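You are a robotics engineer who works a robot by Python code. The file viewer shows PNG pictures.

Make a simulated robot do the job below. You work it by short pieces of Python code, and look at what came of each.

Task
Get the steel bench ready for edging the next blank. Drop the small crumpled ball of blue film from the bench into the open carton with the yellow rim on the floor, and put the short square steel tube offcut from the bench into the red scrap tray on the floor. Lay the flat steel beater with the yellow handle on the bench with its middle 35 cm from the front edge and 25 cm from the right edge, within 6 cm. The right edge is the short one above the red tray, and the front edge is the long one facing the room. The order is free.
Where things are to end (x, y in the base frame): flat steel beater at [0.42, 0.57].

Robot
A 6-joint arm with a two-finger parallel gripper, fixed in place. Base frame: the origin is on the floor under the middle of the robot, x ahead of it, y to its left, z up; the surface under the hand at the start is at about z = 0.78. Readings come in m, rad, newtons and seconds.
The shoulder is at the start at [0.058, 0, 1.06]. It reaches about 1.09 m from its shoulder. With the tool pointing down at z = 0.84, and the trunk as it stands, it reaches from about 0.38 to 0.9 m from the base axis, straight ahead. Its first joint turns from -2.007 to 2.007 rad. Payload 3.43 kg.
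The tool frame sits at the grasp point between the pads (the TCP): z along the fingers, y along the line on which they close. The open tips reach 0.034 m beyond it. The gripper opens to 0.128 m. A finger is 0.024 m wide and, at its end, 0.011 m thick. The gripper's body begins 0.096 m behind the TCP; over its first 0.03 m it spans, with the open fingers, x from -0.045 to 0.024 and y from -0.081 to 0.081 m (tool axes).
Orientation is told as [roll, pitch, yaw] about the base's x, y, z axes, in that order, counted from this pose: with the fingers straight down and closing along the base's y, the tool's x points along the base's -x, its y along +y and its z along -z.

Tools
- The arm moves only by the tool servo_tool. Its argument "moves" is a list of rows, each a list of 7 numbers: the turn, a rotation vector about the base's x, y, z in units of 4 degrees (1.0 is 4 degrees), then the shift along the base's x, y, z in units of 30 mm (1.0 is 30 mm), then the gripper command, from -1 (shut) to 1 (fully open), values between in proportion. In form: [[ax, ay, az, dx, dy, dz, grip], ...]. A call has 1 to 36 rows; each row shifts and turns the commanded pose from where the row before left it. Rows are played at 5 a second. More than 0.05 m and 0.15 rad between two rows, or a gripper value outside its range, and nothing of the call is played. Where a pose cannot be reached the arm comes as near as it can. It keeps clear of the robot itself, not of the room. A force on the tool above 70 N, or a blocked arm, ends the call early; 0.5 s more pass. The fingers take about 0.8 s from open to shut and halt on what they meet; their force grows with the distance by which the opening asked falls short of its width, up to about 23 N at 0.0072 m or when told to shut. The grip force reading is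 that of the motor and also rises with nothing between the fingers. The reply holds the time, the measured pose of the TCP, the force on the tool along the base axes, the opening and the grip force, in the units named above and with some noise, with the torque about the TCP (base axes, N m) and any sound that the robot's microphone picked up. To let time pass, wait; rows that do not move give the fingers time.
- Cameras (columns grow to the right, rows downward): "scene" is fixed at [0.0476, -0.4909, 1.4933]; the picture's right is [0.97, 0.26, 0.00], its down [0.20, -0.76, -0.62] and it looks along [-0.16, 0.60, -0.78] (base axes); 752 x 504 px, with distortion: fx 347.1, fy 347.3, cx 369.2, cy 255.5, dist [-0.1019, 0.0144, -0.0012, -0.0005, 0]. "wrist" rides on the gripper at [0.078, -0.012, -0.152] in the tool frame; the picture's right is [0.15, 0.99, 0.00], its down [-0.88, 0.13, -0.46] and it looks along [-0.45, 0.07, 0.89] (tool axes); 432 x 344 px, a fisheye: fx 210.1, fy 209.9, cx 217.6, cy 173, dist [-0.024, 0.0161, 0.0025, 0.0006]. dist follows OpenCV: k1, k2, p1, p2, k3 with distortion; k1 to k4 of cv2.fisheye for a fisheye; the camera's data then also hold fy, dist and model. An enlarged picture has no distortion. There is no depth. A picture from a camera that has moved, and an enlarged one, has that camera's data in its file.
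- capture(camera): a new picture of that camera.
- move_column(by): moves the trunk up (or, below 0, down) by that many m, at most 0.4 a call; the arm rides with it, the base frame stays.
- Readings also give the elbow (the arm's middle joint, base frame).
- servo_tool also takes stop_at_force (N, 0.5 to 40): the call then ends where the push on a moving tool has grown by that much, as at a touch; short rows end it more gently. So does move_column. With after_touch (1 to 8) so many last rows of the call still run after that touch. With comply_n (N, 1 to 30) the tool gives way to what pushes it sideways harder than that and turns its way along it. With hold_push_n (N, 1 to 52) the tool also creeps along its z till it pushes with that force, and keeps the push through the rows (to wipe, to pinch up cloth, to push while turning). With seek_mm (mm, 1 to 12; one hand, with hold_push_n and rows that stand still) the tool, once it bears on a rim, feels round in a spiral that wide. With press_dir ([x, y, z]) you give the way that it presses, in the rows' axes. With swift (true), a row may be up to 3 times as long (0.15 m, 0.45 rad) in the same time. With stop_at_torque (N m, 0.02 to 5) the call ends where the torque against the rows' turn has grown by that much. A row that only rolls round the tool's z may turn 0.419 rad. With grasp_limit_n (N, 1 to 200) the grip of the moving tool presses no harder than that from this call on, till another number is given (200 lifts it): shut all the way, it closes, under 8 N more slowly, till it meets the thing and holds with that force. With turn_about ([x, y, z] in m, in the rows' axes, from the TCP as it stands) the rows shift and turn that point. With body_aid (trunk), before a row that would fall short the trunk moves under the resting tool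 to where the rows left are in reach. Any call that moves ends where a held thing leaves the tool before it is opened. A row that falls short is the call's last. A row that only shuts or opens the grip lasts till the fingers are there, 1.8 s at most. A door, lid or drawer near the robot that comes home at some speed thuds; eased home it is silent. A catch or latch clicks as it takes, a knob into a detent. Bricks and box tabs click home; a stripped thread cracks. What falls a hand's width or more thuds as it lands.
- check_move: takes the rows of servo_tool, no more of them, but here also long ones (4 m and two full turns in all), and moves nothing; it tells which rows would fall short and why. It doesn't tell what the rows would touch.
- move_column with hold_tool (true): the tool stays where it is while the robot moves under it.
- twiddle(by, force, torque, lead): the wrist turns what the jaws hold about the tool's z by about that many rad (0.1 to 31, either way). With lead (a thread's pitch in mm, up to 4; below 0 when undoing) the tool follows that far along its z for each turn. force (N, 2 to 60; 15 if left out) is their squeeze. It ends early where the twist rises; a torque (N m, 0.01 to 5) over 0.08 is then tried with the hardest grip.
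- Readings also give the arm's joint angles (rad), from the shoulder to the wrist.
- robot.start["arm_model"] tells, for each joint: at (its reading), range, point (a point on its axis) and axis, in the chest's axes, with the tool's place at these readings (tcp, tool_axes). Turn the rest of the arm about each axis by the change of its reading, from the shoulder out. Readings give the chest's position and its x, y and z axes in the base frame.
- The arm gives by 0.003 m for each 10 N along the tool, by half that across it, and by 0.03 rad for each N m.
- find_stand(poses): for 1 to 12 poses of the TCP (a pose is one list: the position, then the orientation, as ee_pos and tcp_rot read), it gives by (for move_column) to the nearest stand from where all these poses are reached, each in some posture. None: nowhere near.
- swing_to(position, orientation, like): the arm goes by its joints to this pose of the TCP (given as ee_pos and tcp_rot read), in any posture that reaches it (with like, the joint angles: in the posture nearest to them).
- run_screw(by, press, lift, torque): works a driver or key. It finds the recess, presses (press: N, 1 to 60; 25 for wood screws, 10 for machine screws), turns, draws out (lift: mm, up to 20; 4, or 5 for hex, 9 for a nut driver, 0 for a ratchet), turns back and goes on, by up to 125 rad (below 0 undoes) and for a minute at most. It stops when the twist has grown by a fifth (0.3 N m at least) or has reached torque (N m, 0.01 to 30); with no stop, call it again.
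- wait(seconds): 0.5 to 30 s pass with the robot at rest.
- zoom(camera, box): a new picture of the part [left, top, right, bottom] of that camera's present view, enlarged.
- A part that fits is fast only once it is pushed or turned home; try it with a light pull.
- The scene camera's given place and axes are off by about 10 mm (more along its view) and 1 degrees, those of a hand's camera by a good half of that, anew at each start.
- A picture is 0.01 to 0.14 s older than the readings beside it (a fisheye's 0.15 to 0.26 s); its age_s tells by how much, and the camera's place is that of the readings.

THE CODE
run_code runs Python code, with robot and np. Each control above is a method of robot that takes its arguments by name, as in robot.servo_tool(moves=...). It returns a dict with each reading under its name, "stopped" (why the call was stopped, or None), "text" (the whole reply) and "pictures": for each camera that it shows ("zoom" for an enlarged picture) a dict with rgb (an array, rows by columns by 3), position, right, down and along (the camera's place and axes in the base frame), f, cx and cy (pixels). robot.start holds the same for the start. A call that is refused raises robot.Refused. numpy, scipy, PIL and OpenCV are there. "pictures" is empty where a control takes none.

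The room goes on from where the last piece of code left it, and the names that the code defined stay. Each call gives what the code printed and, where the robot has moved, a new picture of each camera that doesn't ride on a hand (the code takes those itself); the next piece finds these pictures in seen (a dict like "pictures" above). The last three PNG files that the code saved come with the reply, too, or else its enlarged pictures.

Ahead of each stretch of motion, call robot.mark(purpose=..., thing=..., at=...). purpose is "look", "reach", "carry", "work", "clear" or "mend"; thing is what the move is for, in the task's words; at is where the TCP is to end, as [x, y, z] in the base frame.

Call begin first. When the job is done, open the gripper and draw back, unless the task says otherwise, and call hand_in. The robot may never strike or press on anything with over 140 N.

Request:
begin()

```text
The code runs in /workdir/runs/start0.
t: 0.0
ee_pos: [0.2972, 0.4842, 1.0927]
tcp_rot: [0.002, 0.001, 0.001]
contact_force: [0.1, -0.4, 0.1]
moment: [-0.02, 0.02, 0.03]
width: 0.1278
grip_force: 0.1
joint angles: [-1.112, 0.225, 0.0, 1.723, 0.0, 1.194, 1.11]
elbow: [0.1181, 0.1207, 1.4573]
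trunk travel left (down, up): [-0.575, 0.215]
chest position: [0.0569, 0.0013, 1.06]
chest axes: [[1.0, 0.0004, 0.0], [-0.0004, 1.0, -0.0001], [0.0, 0.0001, 1.0]]
at 0 s; pictures: scene
```

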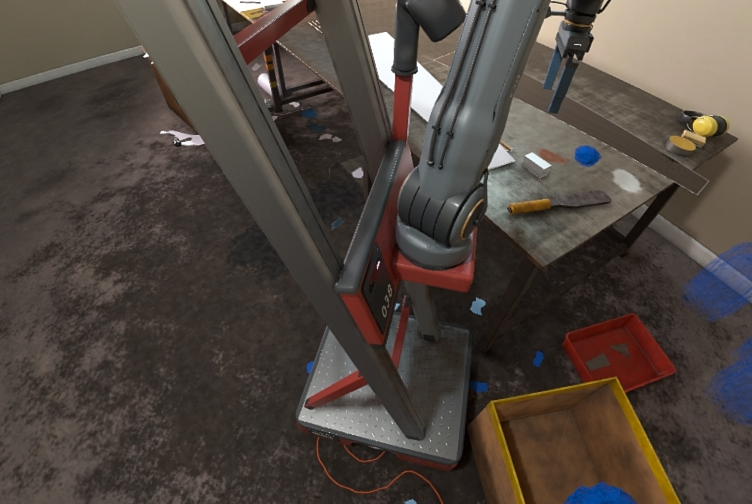

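```python
from PIL import Image
print(robot.start.keys())
print(robot.start['arm_model'])
def sv(p,name,s=1):
    im=Image.fromarray(p['rgb'])
    if s!=1: im=im.resize((int(im.width*s),int(im.height*s)),Image.LANCZOS)
    im.save(name)
S0=robot.capture(camera='scene')['pictures']['scene']
W0=robot.capture(camera='wrist')['pictures']['wrist']
print({k:v for k,v in S0.items() if k!='rgb'})
print({k:v for k,v in W0.items() if k!='rgb'})
sv(S0,'s0.png',2);sv(W0,'w0.png',3)
Z1=robot.zoom(camera='scene',box=[480,100,680,270])['pictures']['zoom']
print({k:v for k,v in Z1.items() if k!='rgb'},Z1['rgb'].shape)
sv(Z1,'z1.png')
```

```text
dict_keys(['stopped', 'text', 't', 'ee_pos', 'tcp_rot', 'contact_force', 'moment', 'width', 'grip_force', 'joint angles', 'elbow', 'trunk travel left (down, up)', 'chest position', 'chest axes', 'pictures', 'arm_model'])
{'at': [-1.11108, 0.22515, 0.0, 1.72316, 0.0, 1.19328, 1.11055], 'range': [[-1.95477, 1.95477], [-0.31416, 2.70526], [0.0, 0.0], [0.03491, 2.56563], [-2.86234, 2.86234], [-2.00713, 2.00713], [-3.00197, 3.00197]], 'point': [[0.0, -0.0001, -0.0999], [0.0, -0.0001, 0.0001], [0.0125, 0.0251, 0.1229], [0.0594, 0.1197, 0.4003], [0.1215, 0.2453, 0.3889], [0.2393, 0.4832, 0.2837], [0.2393, 0.4832, 0.2137]], 'axis': [[0.0, 0.0001, -1.0], [-0.8961, 0.4438, 0.0], [0.0, 0.0, 0.0], [-0.8961, 0.4438, 0.0], [0.4125, 0.8331, -0.3686], [-0.8962, 0.4437, 0.0], [0.0001, 0.0001, -1.0]], 'slides': [False, False, False, False, False, False, False], 'tcp': [0.2394, 0.4832, 0.0327], 'tool_axes': [[-1.0, -0.0004, -0.0001], [-0.0004, 1.0, 0.0001], [0.0001, 0.0001, -1.0]]}
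{'position': array([ 0.0476, -0.4909,  1.4933]), 'right': array([0.9669, 0.2552, 0.    ]), 'down': array([ 0.1993, -0.7554, -0.6242]), 'along': array([-0.1593,  0.6036, -0.7812]), 'f': 347.1, 'cx': 369.2, 'cy': 255.5, 'fy': 347.3, 'dist': array([-0.1019,  0.0144, -0.0012, -0.0005,  0.    ]), 'model': 'radial', 'age_s': 0.084}
{'position': array([0.2195, 0.4714, 1.2449]), 'right': array([-1.490e-01,  9.888e-01,  6.000e-04]), 'down': array([0.8796, 0.1323, 0.457 ]), 'along': array([ 0.4518,  0.0686, -0.8895]), 'f': 210.1, 'cx': 217.6, 'cy': 173.0, 'fy': 209.9, 'dist': array([-0.024 ,  0.0161,  0.0025,  0.0006]), 'model': 'fisheye', 'age_s': 0.209}
{'position': array([ 0.0476, -0.4909,  1.4933]), 'right': array([0.9669, 0.2552, 0.    ]), 'down': array([ 0.1993, -0.7554, -0.6242]), 'along': array([-0.1593,  0.6036, -0.7812]), 'f': 923.1, 'cx': -235.2, 'cy': 459.9, 'age_s': 0.084} (503, 752, 3)
at 0 s; pictures: s0.png, w0.png, z1.png
```

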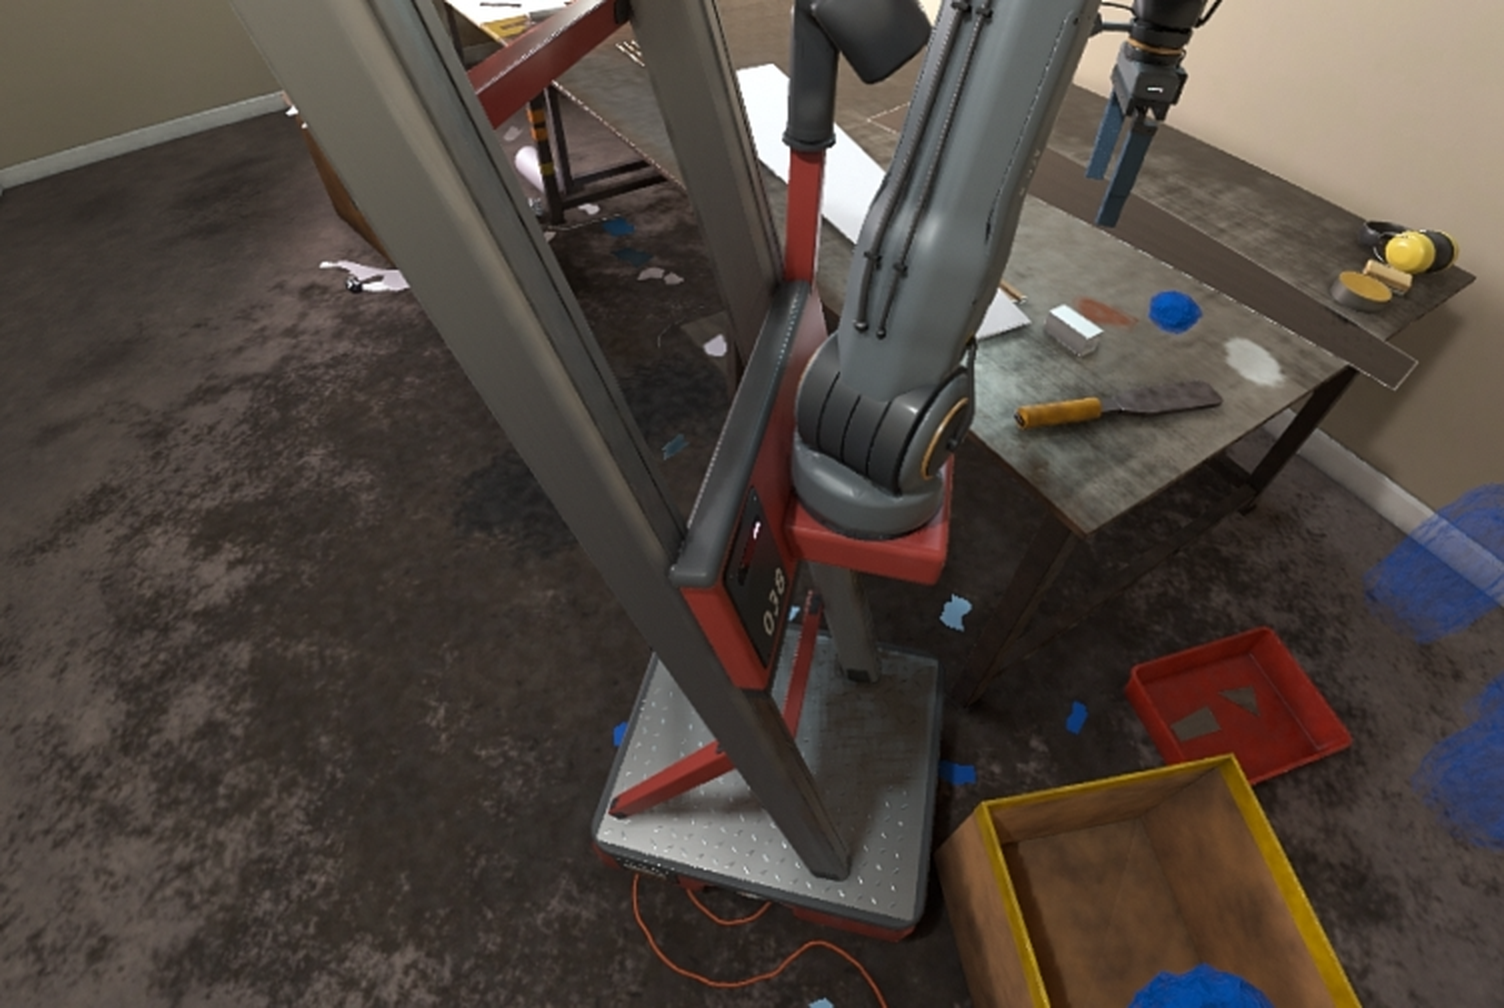

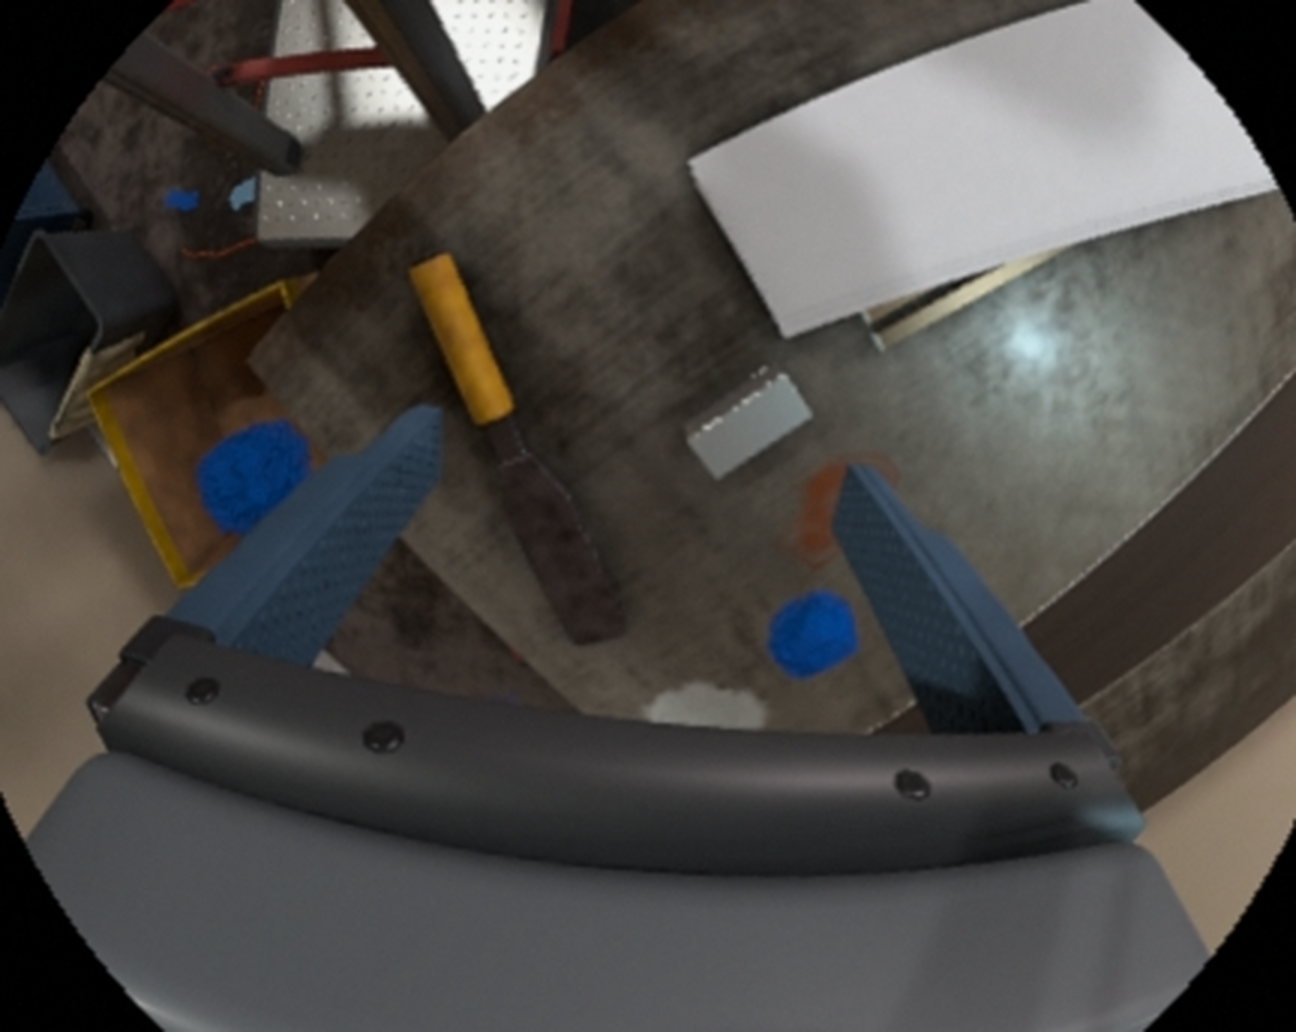

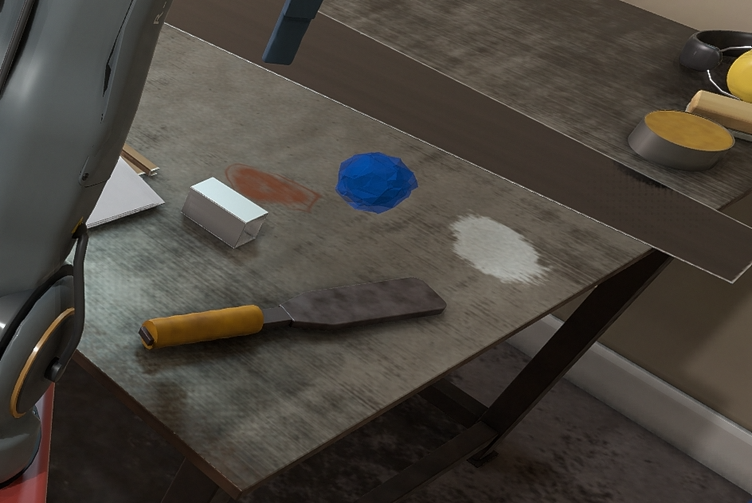

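```python
import cv2
def ray(p,u,v):
    m=p.get('model')
    if m=='fisheye':
        K=np.array([[p['f'],0,p['cx']],[0,p['fy'],p['cy']],[0,0,1]])
        n=cv2.fisheye.undistortPoints(np.array([[[u,v]]],float),K,np.array(p['dist'],float))[0,0]
    elif m=='radial':
        K=np.array([[p['f'],0,p['cx']],[0,p['fy'],p['cy']],[0,0,1]])
        n=cv2.undistortPointsIter(np.array([[[u,v]]],float),K,np.array(p['dist'],float),None,None,(3,100,1e-9))[0,0]
    else:
        n=np.array([(u-p['cx'])/p['f'],(v-p['cy'])/p.get('fy',p['f'])])
    d=n[0]*p['right']+n[1]*p['down']+p['along']
    return np.array(p['position']),d/np.linalg.norm(d)
def onz(p,u,v,z):
    o,d=ray(p,u,v); return o+d*(z-o[2])/d[2]
def proj(p,X):
    X=np.asarray(X,float)-p['position']
    c=np.array([X@p['right'],X@p['down'],X@p['along']])
    m=p.get('model')
    if m=='fisheye':
        r=np.hypot(c[0],c[1]);th=np.arctan2(r,c[2]);k=p['dist']
        td=th*(1+k[0]*th**2+k[1]*th**4+k[2]*th**6+k[3]*th**8)
        return np.array([p['cx']+p['f']*td*c[0]/r,p['cy']+p['fy']*td*c[1]/r])
    x,y=c[0]/c[2],c[1]/c[2]
    if m=='radial':
        k1,k2,p1,p2,k3=p['dist'];r2=x*x+y*y;s=1+k1*r2+k2*r2*r2+k3*r2**3
        x,y=x*s+2*p1*x*y+p2*(r2+2*x*x),y*s+p1*(r2+2*y*y)+2*p2*x*y
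    return np.array([p['cx']+p['f']*x,p['cy']+p.get('fy',p['f'])*y])
def tri(*a):
    A=np.zeros((3,3));b=np.zeros(3);R=[]
    for p,u,v in a:
        o,d=ray(p,u,v);M=np.eye(3)-np.outer(d,d);A+=M;b+=M@o;R.append((o,M))
    X=np.linalg.solve(A,b)
    return X,[round(float(np.linalg.norm(M@(X-o))),4) for o,M in R]
def zm(cam,box,name):
    z=robot.zoom(camera=cam,box=box)['pictures']['zoom'];sv(z,name);return z
np.set_printoptions(precision=4,suppress=True)
Z2=zm('scene',[500,130,620,210],'z2.png')
Z3=zm('scene',[495,165,625,252],'z3.png')
Z4=zm('scene',[452,290,752,504],'z4.png')
```

```text
at 0 s; pictures: z2.png, z3.png, z4.png
```

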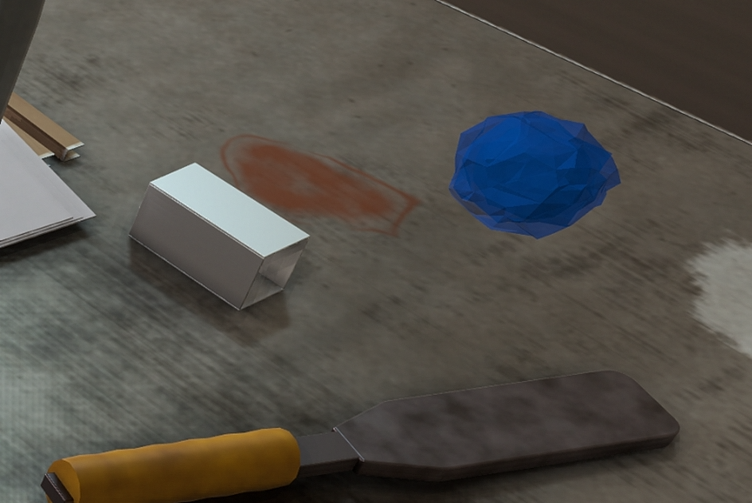

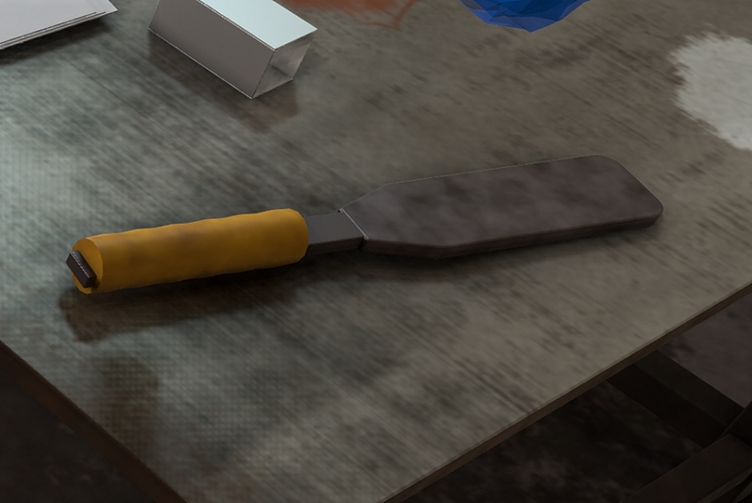

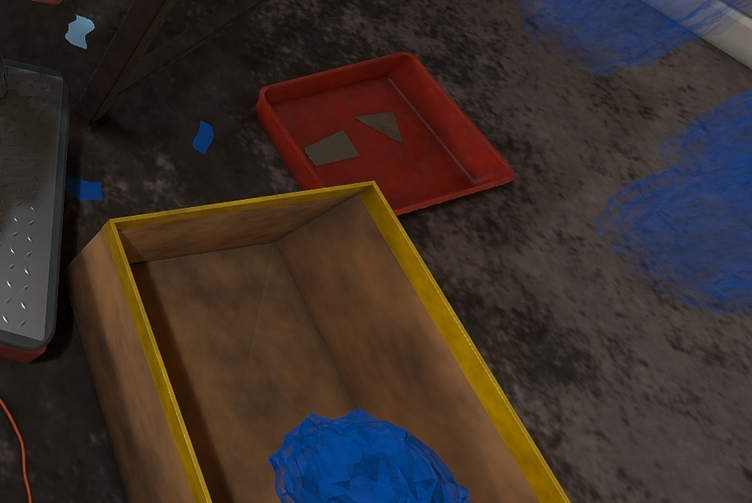

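```python
WZ1=zm('wrist',[200,100,320,240],'wz1.png')
WZ2=zm('wrist',[100,70,260,230],'wz2.png')
WZ3=zm('wrist',[0,60,150,210],'wz3.png')
for z in (WZ1,WZ2,WZ3): print({k:v for k,v in z.items() if k!='rgb'},z['rgb'].shape)
```

```text
{'position': array([0.2195, 0.4714, 1.2449]), 'right': array([-0.149 ,  0.9888,  0.0006]), 'down': array([0.8796, 0.1323, 0.457 ]), 'along': array([ 0.4518,  0.0686, -0.8895]), 'f': 565.7, 'cx': 82.3, 'cy': 225.9, 'age_s': 0.209} (432, 432, 3)
{'position': array([0.2195, 0.4714, 1.2449]), 'right': array([-0.149 ,  0.9888,  0.0006]), 'down': array([0.8796, 0.1323, 0.457 ]), 'along': array([ 0.4518,  0.0686, -0.8895]), 'f': 464.1, 'cx': 326.3, 'cy': 285.1, 'age_s': 0.209} (432, 432, 3)
{'position': array([0.2195, 0.4714, 1.2449]), 'right': array([-0.149 ,  0.9888,  0.0006]), 'down': array([0.8796, 0.1323, 0.457 ]), 'along': array([ 0.4518,  0.0686, -0.8895]), 'f': 177.1, 'cx': 379.6, 'cy': 379.6, 'age_s': 0.209} (432, 432, 3)
at 0 s; pictures: wz1.png, wz2.png, wz3.png
```

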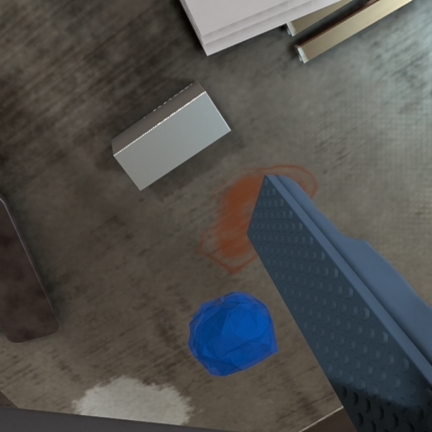

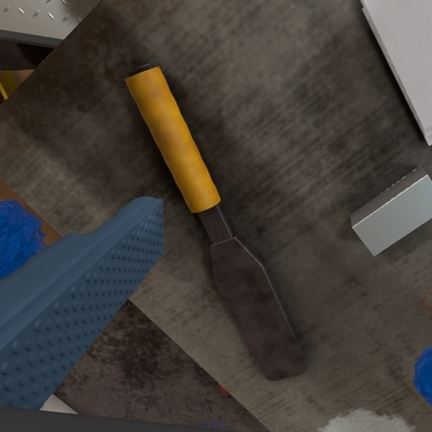

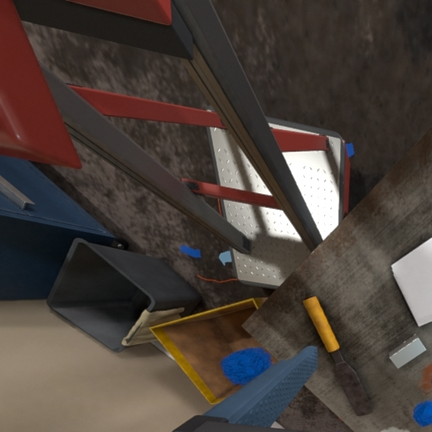

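```python
for n,a,b in [('A',(150,183),(205,91)),('B',(195,163),(230,129)),('C',(309,237),(141,189)),('D',(263,259),(114,155)),('ball',(535,174),(233,334))]:
    print(n,tri((Z2,*a),(WZ1,*b)))
print('tube bottom',[onz(Z2,*p,0.78) for p in [(130,235),(240,309),(284,289)]])
print('sheet corner',tri((Z2,95,215),(WZ1,208,54)))
for n,a,b in [('handle end',(80,268),(143,68)),('neck far',(341,209),(235,238)),('neck near',(364,237),(211,245)),('tip',(636,183),(287,377))]:
    print(n,tri((Z3,*a),(WZ2,*b)))
print('bench corner',tri((S0,544,267),(W0,249/3,360/3)))
print('carton c1',tri((Z4,108,221),(W0,283/3,281/3)))
for z in (0.76,0.78,0.8):
    print(z,onz(S0,544,267,z),onz(Z1,655,248,z),onz(Z1,75,350,z),onz(W0,249/3,360/3,z),onz(W0,640/3,2/3,z),onz(W0,580/3,710/3,z))
for z in (0,0.06,0.1):
    print('tray',z,[onz(Z4,*p,z) for p in [(260,90),(408,52),(515,178),(400,215)]])
for z in (0.3,0.4,0.5):
    print('carton',z,[onz(Z4,*p,z) for p in [(108,221),(375,182),(565,500),(205,500)]], [onz(W0,u/3,v/3,z) for u,v in [(283,281),(90,392),(183,585)]])
print('carton floor',onz(Z4,68,265,0),onz(Z4,277,243,0.0))
```

```text
A (array([0.3076, 0.5791, 0.8178]), [0.0016, 0.0016])
B (array([0.3335, 0.6054, 0.8188]), [0.0014, 0.0014])
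C (array([0.3937, 0.5467, 0.8191]), [0.0012, 0.0012])
D (array([0.3678, 0.5199, 0.8184]), [0.0017, 0.0017])
ball (array([0.5362, 0.6667, 0.8062]), [0.0005, 0.0005])
tube bottom [array([0.3074, 0.5806, 0.78  ]), array([0.3683, 0.5238, 0.78  ]), array([0.3944, 0.5499, 0.78  ])]
sheet corner (array([0.2852, 0.5814, 0.7895]), [0.0014, 0.0014])
handle end (array([0.2595, 0.3163, 0.799 ]), [0.0001, 0.0001])
neck far (array([0.4051, 0.4051, 0.7989]), [0.0011, 0.0011])
neck near (array([0.4152, 0.3815, 0.8009]), [0.0015, 0.0015])
tip (array([0.5759, 0.4776, 0.7961]), [0.0018, 0.0018])
bench corner (array([0.3554, 0.1388, 0.7809]), [0.0011, 0.0011])
carton c1 (array([ 0.3455, -0.0941,  0.3529]), [0.001, 0.001])
0.76 [0.3656 0.1575 0.76  ] [0.8838 0.6852 0.76  ] [0.1948 0.3175 0.76  ] [0.3603 0.1243 0.76  ] [0.0441 0.4357 0.76  ] [0.7053 0.4659 0.76  ]
0.78 [0.357  0.1399 0.78  ] [0.8609 0.6531 0.78  ] [0.1908 0.2955 0.78  ] [0.3545 0.1386 0.78  ] [0.0514 0.4372 0.78  ] [0.6853 0.4662 0.78  ]
0.8 [0.3483 0.1222 0.8   ] [0.8381 0.621  0.8   ] [0.1868 0.2734 0.8   ] [0.3487 0.1529 0.8   ] [0.0586 0.4387 0.8   ] [0.6653 0.4664 0.8   ]
tray 0 [array([0.7861, 0.4339, 0.    ]), array([1.1596, 0.6398, 0.    ]), array([1.3163, 0.3547, 0.    ]), array([1.0493, 0.2025, 0.    ])]
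tray 0.06 [array([0.7564, 0.3968, 0.06  ]), array([1.1149, 0.5944, 0.06  ]), array([1.2653, 0.3207, 0.06  ]), array([1.009 , 0.1746, 0.06  ])]
tray 0.1 [array([0.7366, 0.372 , 0.1   ]), array([1.0852, 0.5641, 0.1   ]), array([1.2313, 0.298 , 0.1   ]), array([0.9822, 0.156 , 0.1   ])]
carton 0.3 [array([ 0.3604, -0.0757,  0.3   ]), array([0.8179, 0.1132, 0.3   ]), array([ 0.9814, -0.2883,  0.3   ]), array([ 0.503 , -0.4146,  0.3   ])] [array([ 0.3519, -0.1274,  0.3   ]), array([ 0.5778, -0.675 ,  0.3   ]), array([ 1.0255, -0.4877,  0.3   ])]
carton 0.4 [array([ 0.3342, -0.1105,  0.4   ]), array([0.7533, 0.0626, 0.4   ]), array([ 0.9031, -0.3053,  0.4   ]), array([ 0.4648, -0.421 ,  0.4   ])] [array([ 0.3379, -0.064 ,  0.4   ]), array([ 0.5399, -0.5537,  0.4   ]), array([ 0.9402, -0.3862,  0.4   ])]
carton 0.5 [array([ 0.308 , -0.1453,  0.5   ]), array([0.6888, 0.012 , 0.5   ]), array([ 0.8249, -0.3223,  0.5   ]), array([ 0.4267, -0.4274,  0.5   ])] [array([ 0.3239, -0.0006,  0.5   ]), array([ 0.502 , -0.4324,  0.5   ]), array([ 0.8549, -0.2847,  0.5   ])]
carton floor [ 0.3623 -0.081   0.    ] [0.7854 0.0745 0.    ]
at 0 s; pictures: none, as the robot has not moved
```

```python
Z5=zm('scene',[440,235,640,369],'z5.png')
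g=(np.clip((Z5['rgb']/255.)**0.5*1.1,0,1)*255).astype(np.uint8);Image.fromarray(g).resize((1504,1006)).save('z5.png')
Z6=zm('scene',[550,305,690,399],'z6.png')
Z7=zm('scene',[330,130,560,330],'z7.png')
print('big ball',tri((Z4,370,485),(W0,255/3,477/3)))
```

```text
big ball (array([ 0.8037, -0.3213,  0.1555]), [0.0033, 0.0033])
at 0 s; pictures: z5.png, z6.png, z7.png
```

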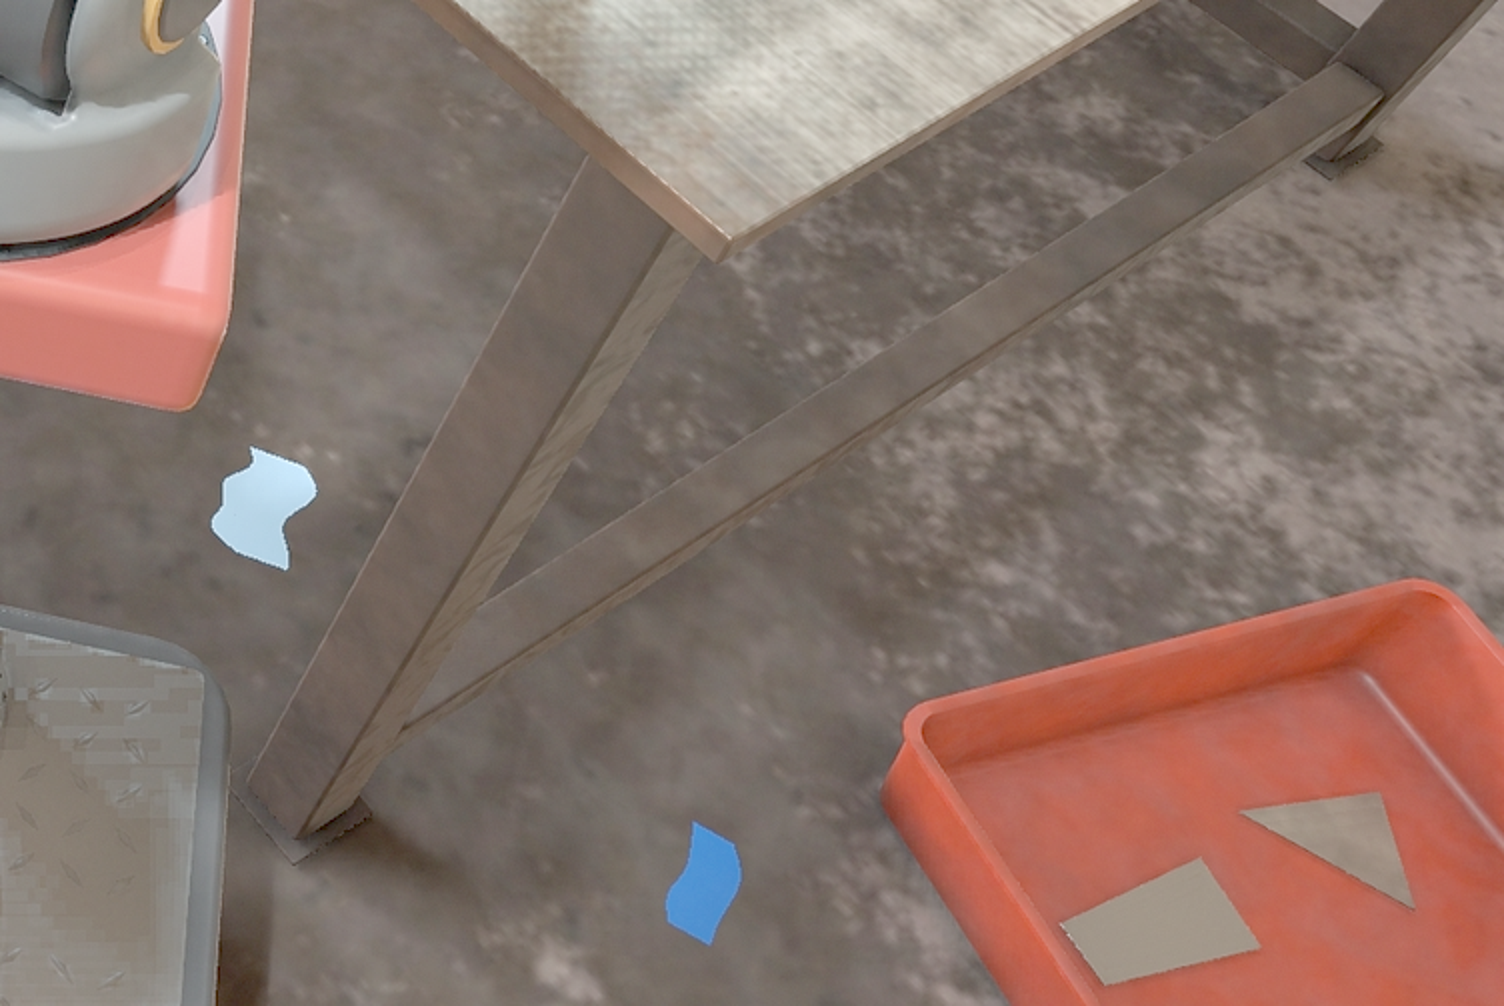

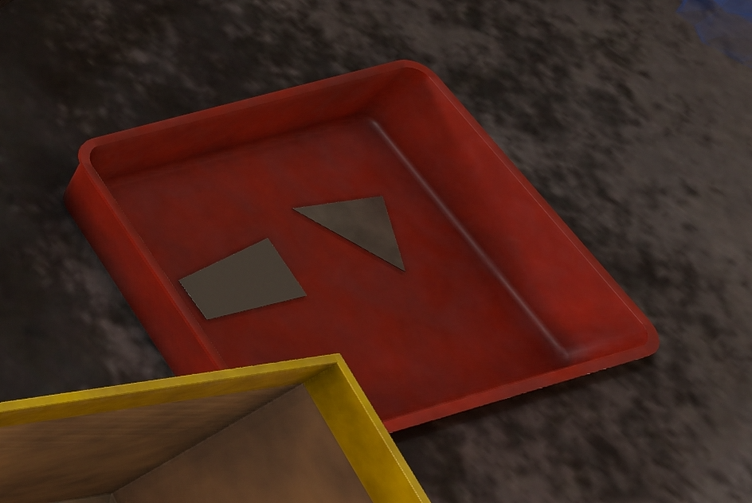

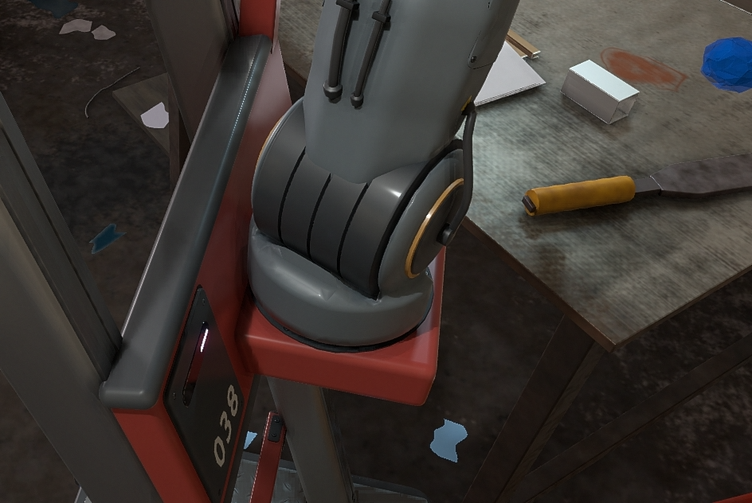

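```python
from scipy.spatial.transform import Rotation as Rot
print('leg foot',[onz(Z5,u/2,v/2,0.005) for u,v in [(302,838),(247,782),(355,802)]])
o,d=ray(Z5,672/2,232/2)
for z in (0.6,0.65,0.7,0.72,0.74): print(z,onz(Z5,672/2,232/2,z),onz(Z5,588/2,157/2,z))
print('top corner',onz(Z5,731/2,240/2,0.78),onz(Z5,722/2,262/2,0.76))
print('tray floor',[onz(Z6,*p,0.005) for p in [(68,200),(370,118),(567,358),(108,183)]])
for z in (0.07,0.09,0.11): print(z,[onz(Z6,*p,z) for p in [(78,143),(420,55),(668,348),(390,432)]])
print('scraps',[onz(Z6,*p,0.005) for p in [(180,281),(268,239),(306,295),(207,319),(294,208),(383,197),(404,270)]])
AM=robot.start['arm_model']
def fk(q,chest):
    q=np.array(q);pts=[np.array(p) for p in AM['point']]+[np.array(AM['tcp'])];ax=[np.array(a) for a in AM['axis']]
    R=np.array(AM['tool_axes']).T
    for i in range(7):
        if i==2: continue
        Ri=Rot.from_rotvec(ax[i]/np.linalg.norm(ax[i])*(q[i]-AM['at'][i])).as_matrix()
        for j in range(i+1,8): pts[j]=pts[i]+Ri@(pts[j]-pts[i])
        for j in range(i+1,7): ax[j]=Ri@ax[j]
        R=Ri@R
    return [p+np.array(chest) for p in pts],R
R0=np.diag([-1.,1,-1])
def rpy2R(r): return Rot.from_euler('xyz',r).as_matrix()@R0
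def R2rpy(R): return Rot.from_matrix(R@R0.T).as_euler('xyz')
from scipy.optimize import least_squares
def ik(p,R,cz,q0):
    idx=[0,1,3,4,5,6];rg=np.array(AM['range'])[idx]
    def f(x):
        q=np.zeros(7);q[idx]=x;P,Rr=fk(q,[0.0569,0.0013,cz])
        return np.r_[P[7]-p,0.3*Rot.from_matrix(Rr@R.T).as_rotvec()]
    s=least_squares(f,np.clip(np.array(q0)[idx],rg[:,0]+1e-3,rg[:,1]-1e-3),bounds=(rg[:,0],rg[:,1]))
    q=np.zeros(7);q[idx]=s.x;return q,np.linalg.norm(s.fun)
def ori(yaw,tilt=0,tdir=None):
    # yaw (deg), fingers leaned by tilt (deg) toward heading tdir (deg)
    if tdir is None: tdir=yaw
    a=np.radians(tdir);axis=np.array([np.sin(a),-np.cos(a),0])
    return Rot.from_rotvec(axis*np.radians(tilt)).as_matrix()@rpy2R([0,0,np.radians(yaw)])
print(ori(0,30)[:,2])
q0=robot.start['joint angles']
for yaw in (0,20,54):
  for t in (0,10,15):
    print(yaw,t,ik(np.array([0.536,0.667,0.82]),ori(yaw,t,54),1.06,q0))
```

```text
leg foot [array([0.3896, 0.2369, 0.005 ]), array([0.3519, 0.2673, 0.005 ]), array([0.4224, 0.2714, 0.005 ])]
0.6 [0.407  0.2966 0.6   ] [0.3692 0.334  0.6   ]
0.65 [0.3868 0.2526 0.65  ] [0.3512 0.2878 0.65  ]
0.7 [0.3667 0.2085 0.7   ] [0.3332 0.2416 0.7   ]
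0.72 [0.3587 0.1908 0.72  ] [0.326  0.2232 0.72  ]
0.74 [0.3506 0.1732 0.74  ] [0.3188 0.2047 0.74  ]
top corner [0.356  0.1397 0.78  ] [0.3607 0.1454 0.76  ]
tray floor [array([0.7655, 0.3643, 0.005 ]), array([1.0908, 0.5467, 0.005 ]), array([1.2209, 0.3168, 0.005 ]), array([0.808, 0.395, 0.005])]
0.07 [array([0.75  , 0.3946, 0.07  ]), array([1.1127, 0.595 , 0.07  ]), array([1.264, 0.316, 0.07 ]), array([0.9949, 0.1672, 0.07  ])]
0.09 [array([0.7401, 0.3822, 0.09  ]), array([1.0978, 0.5797, 0.09  ]), array([1.2469, 0.3046, 0.09  ]), array([0.9816, 0.158 , 0.09  ])]
0.11 [array([0.7303, 0.3697, 0.11  ]), array([1.0828, 0.5644, 0.11  ]), array([1.2298, 0.2933, 0.11  ]), array([0.9683, 0.1487, 0.11  ])]
scraps [array([0.8664, 0.3022, 0.005 ]), array([0.9599, 0.3721, 0.005 ]), array([0.9865, 0.3191, 0.005 ]), array([0.8869, 0.268 , 0.005 ]), array([0.992 , 0.4151, 0.005 ]), array([1.0842, 0.4519, 0.005 ]), array([1.0874, 0.3722, 0.005 ])]
[ 0.5    0.    -0.866]
0 0 (array([-0.9472,  1.2229,  0.    ,  0.6695,  0.    ,  1.2494,  0.9471]), np.float64(4.948525919242875e-09))
0 10 (array([-0.9475,  1.0623,  0.    ,  0.9989, -0.0011,  0.906 ,  0.9479]), np.float64(1.3634730048024923e-12))
0 15 (array([-0.9476,  1.0078,  0.    ,  1.12  , -0.0019,  0.7522,  0.9487]), np.float64(3.463693898703153e-09))
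20 0 (array([-0.9472,  1.2227,  0.    ,  0.6697,  0.    ,  1.2492,  0.598 ]), np.float64(4.468970198998393e-09))
20 10 (array([-0.9474,  1.0623,  0.    ,  0.999 , -0.0011,  0.9059,  0.5988]), np.float64(9.556363520969122e-13))
20 15 (array([-0.9476,  1.0077,  0.    ,  1.1201, -0.0019,  0.7521,  0.5996]), np.float64(2.3880355572965323e-09))
54 0 (array([-0.9471,  1.2226,  0.    ,  0.67  ,  0.    ,  1.2491,  0.0045]), np.float64(2.187179054609312e-09))
54 10 (array([-0.9474,  1.0622,  0.    ,  0.9991, -0.0011,  0.9058,  0.0054]), np.float64(1.1721135621635836e-13))
54 15 (array([-0.9475,  1.0077,  0.    ,  1.1202, -0.0019,  0.752 ,  0.0061]), np.float64(2.940158833663982e-10))
at 0 s; pictures: none, as the robot has not moved
```

```python
from scipy.spatial.transform import Slerp
last=robot.start
def cur(): return np.array(last['ee_pos']),rpy2R(last['tcp_rot'])
def g_of(w): return float(np.clip(w/0.064-1,-1,1))
def plan(ways,g0,step=0.04,rstep=0.12,blend=0.08,start=None,ramp=2.0):
    # ways: list of (p,R,grip); rounded corners, eased start and end
    p0,Ra=start if start is not None else cur()
    P=np.array([p0]+[np.array(w[0],float) for w in ways]);Rs=Rot.from_matrix([Ra]+[w[1] for w in ways]);G=[g0]+[w[2] for w in ways]
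    n=len(P)-1;L=np.maximum(np.linalg.norm(np.diff(P,axis=0),axis=1),1e-6)
    t=np.linspace(0,n,400*n+1)
    X=np.array([np.interp(t,np.arange(n+1),P[:,k]) for k in range(3)]).T
    for i in range(1,n):
        b=min(blend,0.45*L[i-1],0.45*L[i]);ta,tb=i-b/L[i-1],i+b/L[i]
        A=P[i]+(P[i-1]-P[i])*b/L[i-1];B=P[i]+(P[i+1]-P[i])*b/L[i]
        m=(t>=ta)&(t<=tb);s=np.where(t[m]<i,0.5*(t[m]-ta)/(i-ta),0.5+0.5*(t[m]-i)/(tb-i))[:,None]
        X[m]=(1-s)**2*A+2*s*(1-s)*P[i]+s*s*B
    sl=Slerp(np.arange(n+1),Rs);RR=sl(t)
    c=np.maximum(np.linalg.norm(np.diff(X,axis=0),axis=1)/step,(RR[1:]*RR[:-1].inv()).magnitude()/rstep)+1e-9
    C=np.r_[0,np.cumsum(c)];N=max(2,int(np.ceil(C[-1]+ramp)))
    k=np.arange(N)+0.5;v=np.minimum(1,np.minimum(k,N-k)/ramp);s=np.r_[0,np.cumsum(v)];s*=C[-1]/s[-1]
    tt=np.clip(np.interp(s,C,t),0,n)
    XP=np.array([np.interp(tt,t,X[:,k]) for k in range(3)]).T;RP=sl(tt);GP=np.interp(tt,np.arange(n+1),G)
    rows=[[*map(float,(RP[i+1]*RP[i].inv()).as_rotvec()/np.radians(4)),*map(float,(XP[i+1]-XP[i])/0.03),float(GP[i+1])] for i in range(N)]
    return rows,XP,RP
def show(r): print({k:r[k] for k in ('stopped','t','ee_pos','tcp_rot','contact_force','moment','width','grip_force','joint angles','chest position') if k in r})
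def run(rows,**kw):
    global last
    last=robot.servo_tool(moves=rows,**kw);show(last);return last
def wrist(name,s=3):
    p=robot.capture(camera='wrist')['pictures']['wrist'];sv(p,name,s);return p
rows,XP,RP=plan([([0.528,0.660,0.93],ori(0),1)],1)
print(len(rows),robot.check_move(moves=rows)['text'])
robot.mark(purpose='reach',thing='small crumpled ball of blue film',at=[0.536,0.667,0.82])
run(rows)
W1=wrist('w1.png')
print(proj(W1,[0.536,0.667,0.806]))
```

```text
11 every row is in reach
{'stopped': None, 't': 2.7, 'ee_pos': [0.528, 0.6578, 0.9283], 'tcp_rot': [0.0, 0.002, 0.001], 'contact_force': [0.2, 0.8, -0.8], 'moment': [-0.05, -0.02, 0.0], 'width': 0.1278, 'grip_force': 0.2, 'joint angles': [-0.951, 1.08, 0.0, 0.688, 0.0, 1.375, 0.951], 'chest position': [0.0569, 0.0014, 1.0601]}
[222.5899 137.584 ]
at 3 s; pictures: scene, w1.png
```

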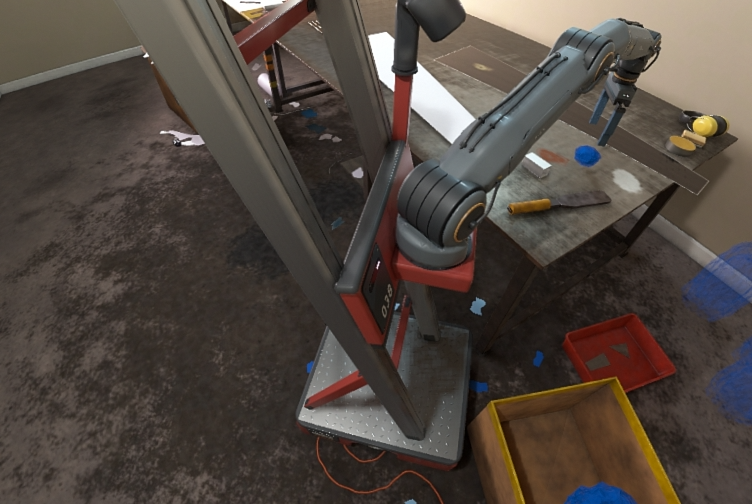

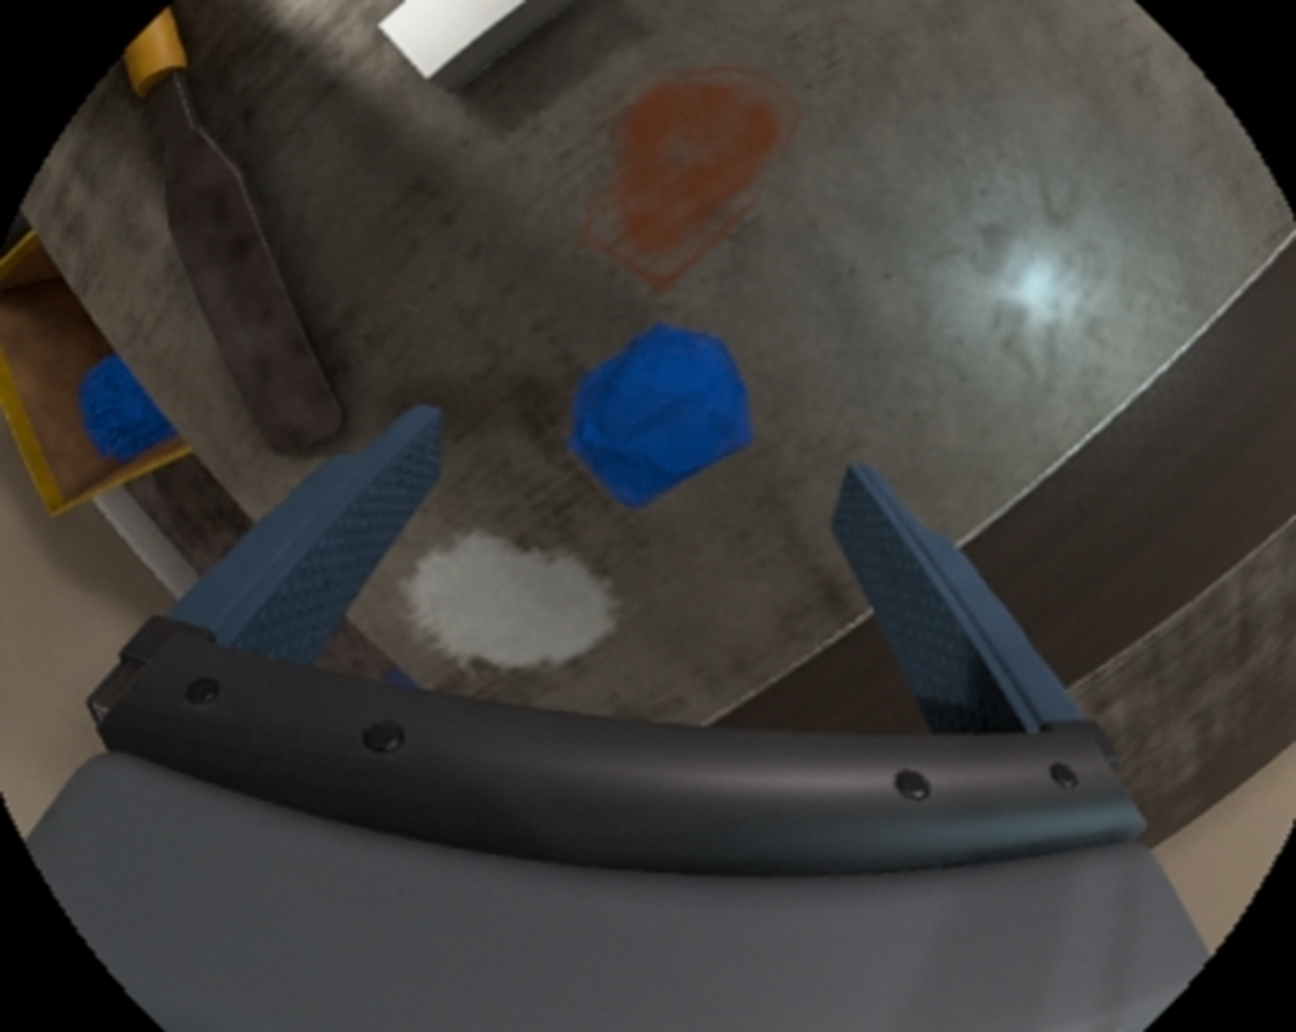

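```python
p,R=cur()
for x in (0.012,-0.012):
  for y in (-0.064,0.064): print(x,y,proj(W1,p+R@np.array([x,y,0.034]))*3)
print(tri((W1,661/3,414/3),(WZ1,233,334),(Z2,535,174)))
print(tri((W1,661/3,414/3),(WZ1,233,334)))
print('stain tip',tri((W1,660/3,289/3),(WZ1,234,273),(Z2,397,233)),tri((W1,660/3,289/3),(WZ1,234,273)))
print('tube C',tri((W1,429/3,77/3),(WZ1,141,189)),'D',tri((W1,380/3,26/3),(WZ1,114,155)))
print([onz(W1,u/3,v/3,0.806) for u,v in [(570,435),(752,430),(660,324),(635,506)]])
WZ4=zm('wrist',[180,98,260,178],'wz4.png')
```

```text
0.012 -0.064 [455.8606 407.8957]
0.012 0.064 [846.3625 461.8548]
-0.012 -0.064 [454.2405 476.0229]
-0.012 0.064 [828.0268 525.5921]
(array([0.5357, 0.665 , 0.8075]), [0.0013, 0.0012, 0.0009])
(array([0.5351, 0.6646, 0.8098]), [0.0011, 0.0011])
stain tip (array([0.4843, 0.6597, 0.7633]), [0.0036, 0.0097, 0.0089]) (array([0.4816, 0.6564, 0.7862]), [0.0011, 0.0011])
tube C (array([0.3951, 0.5464, 0.8195]), [0.0003, 0.0003]) D (array([0.3697, 0.5195, 0.8189]), [0.0003, 0.0003])
[array([0.5531, 0.6237, 0.806 ]), array([0.5382, 0.7069, 0.806 ]), array([0.4958, 0.6573, 0.806 ]), array([0.5851, 0.6586, 0.806 ])]
at 3 s; pictures: wz4.png
```

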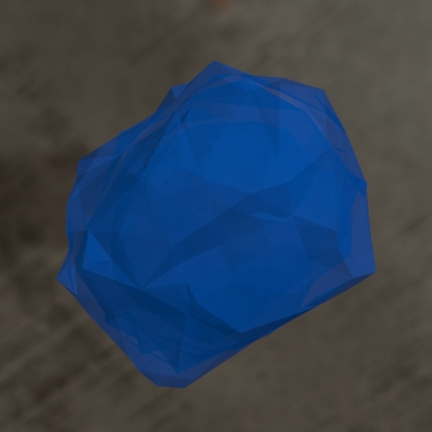

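```python
rows,XP,RP=plan([([0.536,0.666,0.822],ori(0),1)],1,step=0.03)
run(rows)
run([[0,0,0,0,0,0,-1]],grasp_limit_n=10)
W2=wrist('w2.png',2)
```

```text
{'stopped': None, 't': 4.4, 'ee_pos': [0.5369, 0.6665, 0.8232], 'tcp_rot': [0.002, 0.001, 0.001], 'contact_force': [-0.1, 0.0, 1.3], 'moment': [-0.02, 0.03, 0.0], 'width': 0.1278, 'grip_force': 0.0, 'joint angles': [-0.949, 1.22, 0.0, 0.667, 0.0, 1.255, 0.948], 'chest position': [0.0569, 0.0014, 1.0601]}
{'stopped': None, 't': 7.3, 'ee_pos': [0.5365, 0.6665, 0.8228], 'tcp_rot': [0.0, 0.001, 0.001], 'contact_force': [0.2, -0.5, 0.9], 'moment': [-0.03, 0.01, -0.02], 'width': 0.0796, 'grip_force': 8.4, 'joint angles': [-0.949, 1.22, 0.0, 0.667, -0.002, 1.257, 0.949], 'chest position': [0.0569, 0.0014, 1.06]}
at 7 s; pictures: scene, w2.png
```

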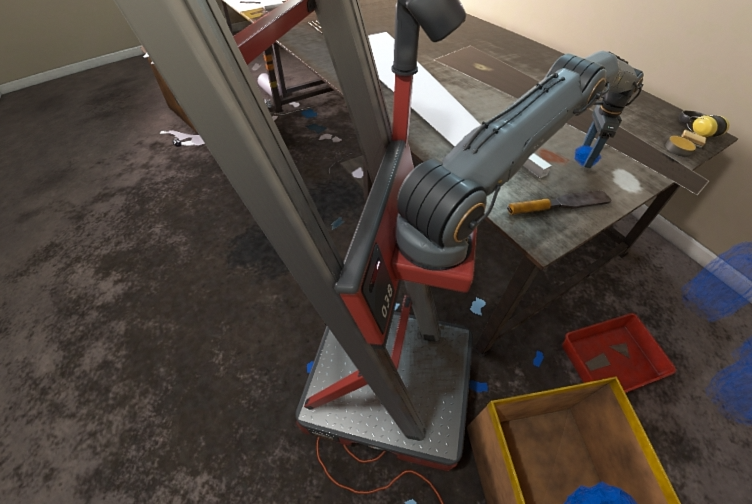

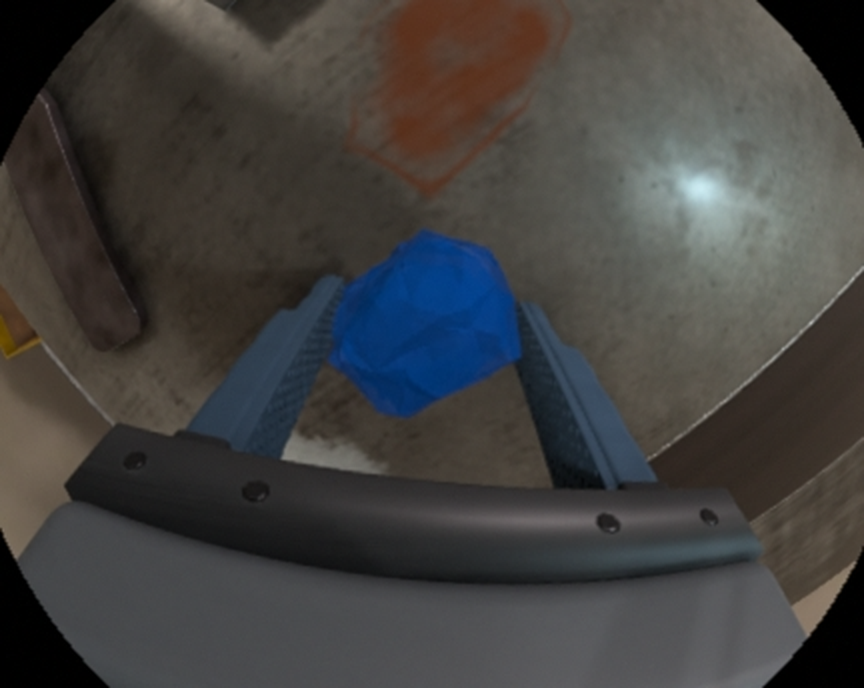

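```python
rows,XP,RP=plan([([0.54,0.655,0.93],ori(0),-1),([0.61,0.12,0.91],ori(0),-1),([0.61,-0.15,0.62],ori(0),-1),([0.61,-0.15,0.38],ori(0),-1)],-1,step=0.045,blend=0.12)
print(len(rows),robot.check_move(moves=rows)['text'])
robot.mark(purpose='carry',thing='small crumpled ball of blue film',at=[0.61,-0.15,0.38])
run(rows)
W3=wrist('w3.png',2)
```

```text
30 every row is in reach
{'stopped': 'stopped in row 6: the held thing left the tool; the commanded pose is now the measured one', 't': 8.8, 'ee_pos': [0.5452, 0.6172, 0.925], 'tcp_rot': [0.0, -0.006, 0.0], 'contact_force': [-0.5, 0.1, -0.4], 'moment': [-0.11, -0.02, 0.0], 'width': 0.0678, 'grip_force': 0.0, 'joint angles': [-0.899, 0.965, 0.0, 0.913, -0.002, 1.258, 0.901], 'chest position': [0.0592, 0.0039, 1.0606]}
at 9 s; pictures: scene, w3.png
```

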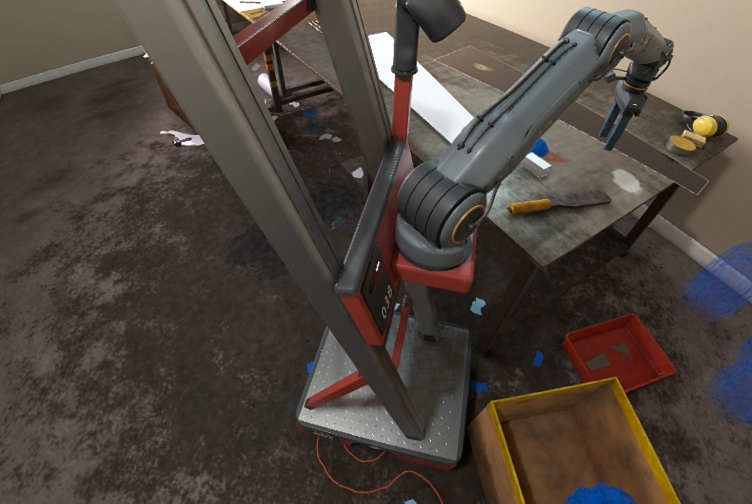

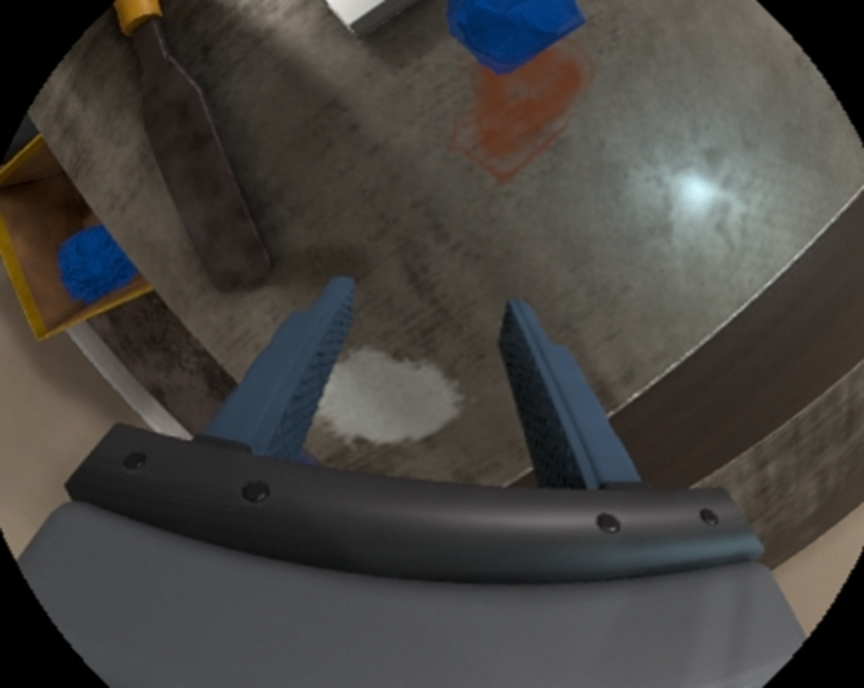

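```python
W3=wrist('w3.png',3)
Z8=zm('scene',[510,125,600,185],'z8.png')
WZ5=zm('wrist',[170,0,330,90],'wz5.png')
print({k:v for k,v in WZ5.items() if k!='rgb'},WZ5['rgb'].shape)
```

```text
{'position': array([0.4668, 0.6015, 1.0796]), 'right': array([-0.1458,  0.9893,  0.0038]), 'down': array([0.8792, 0.1278, 0.459 ]), 'along': array([ 0.4536,  0.0703, -0.8884]), 'f': 381.0, 'cx': 117.4, 'cy': 538.6, 'age_s': 0.205} (432, 432, 3)
at 12 s; pictures: w3.png, z8.png, wz5.png
```

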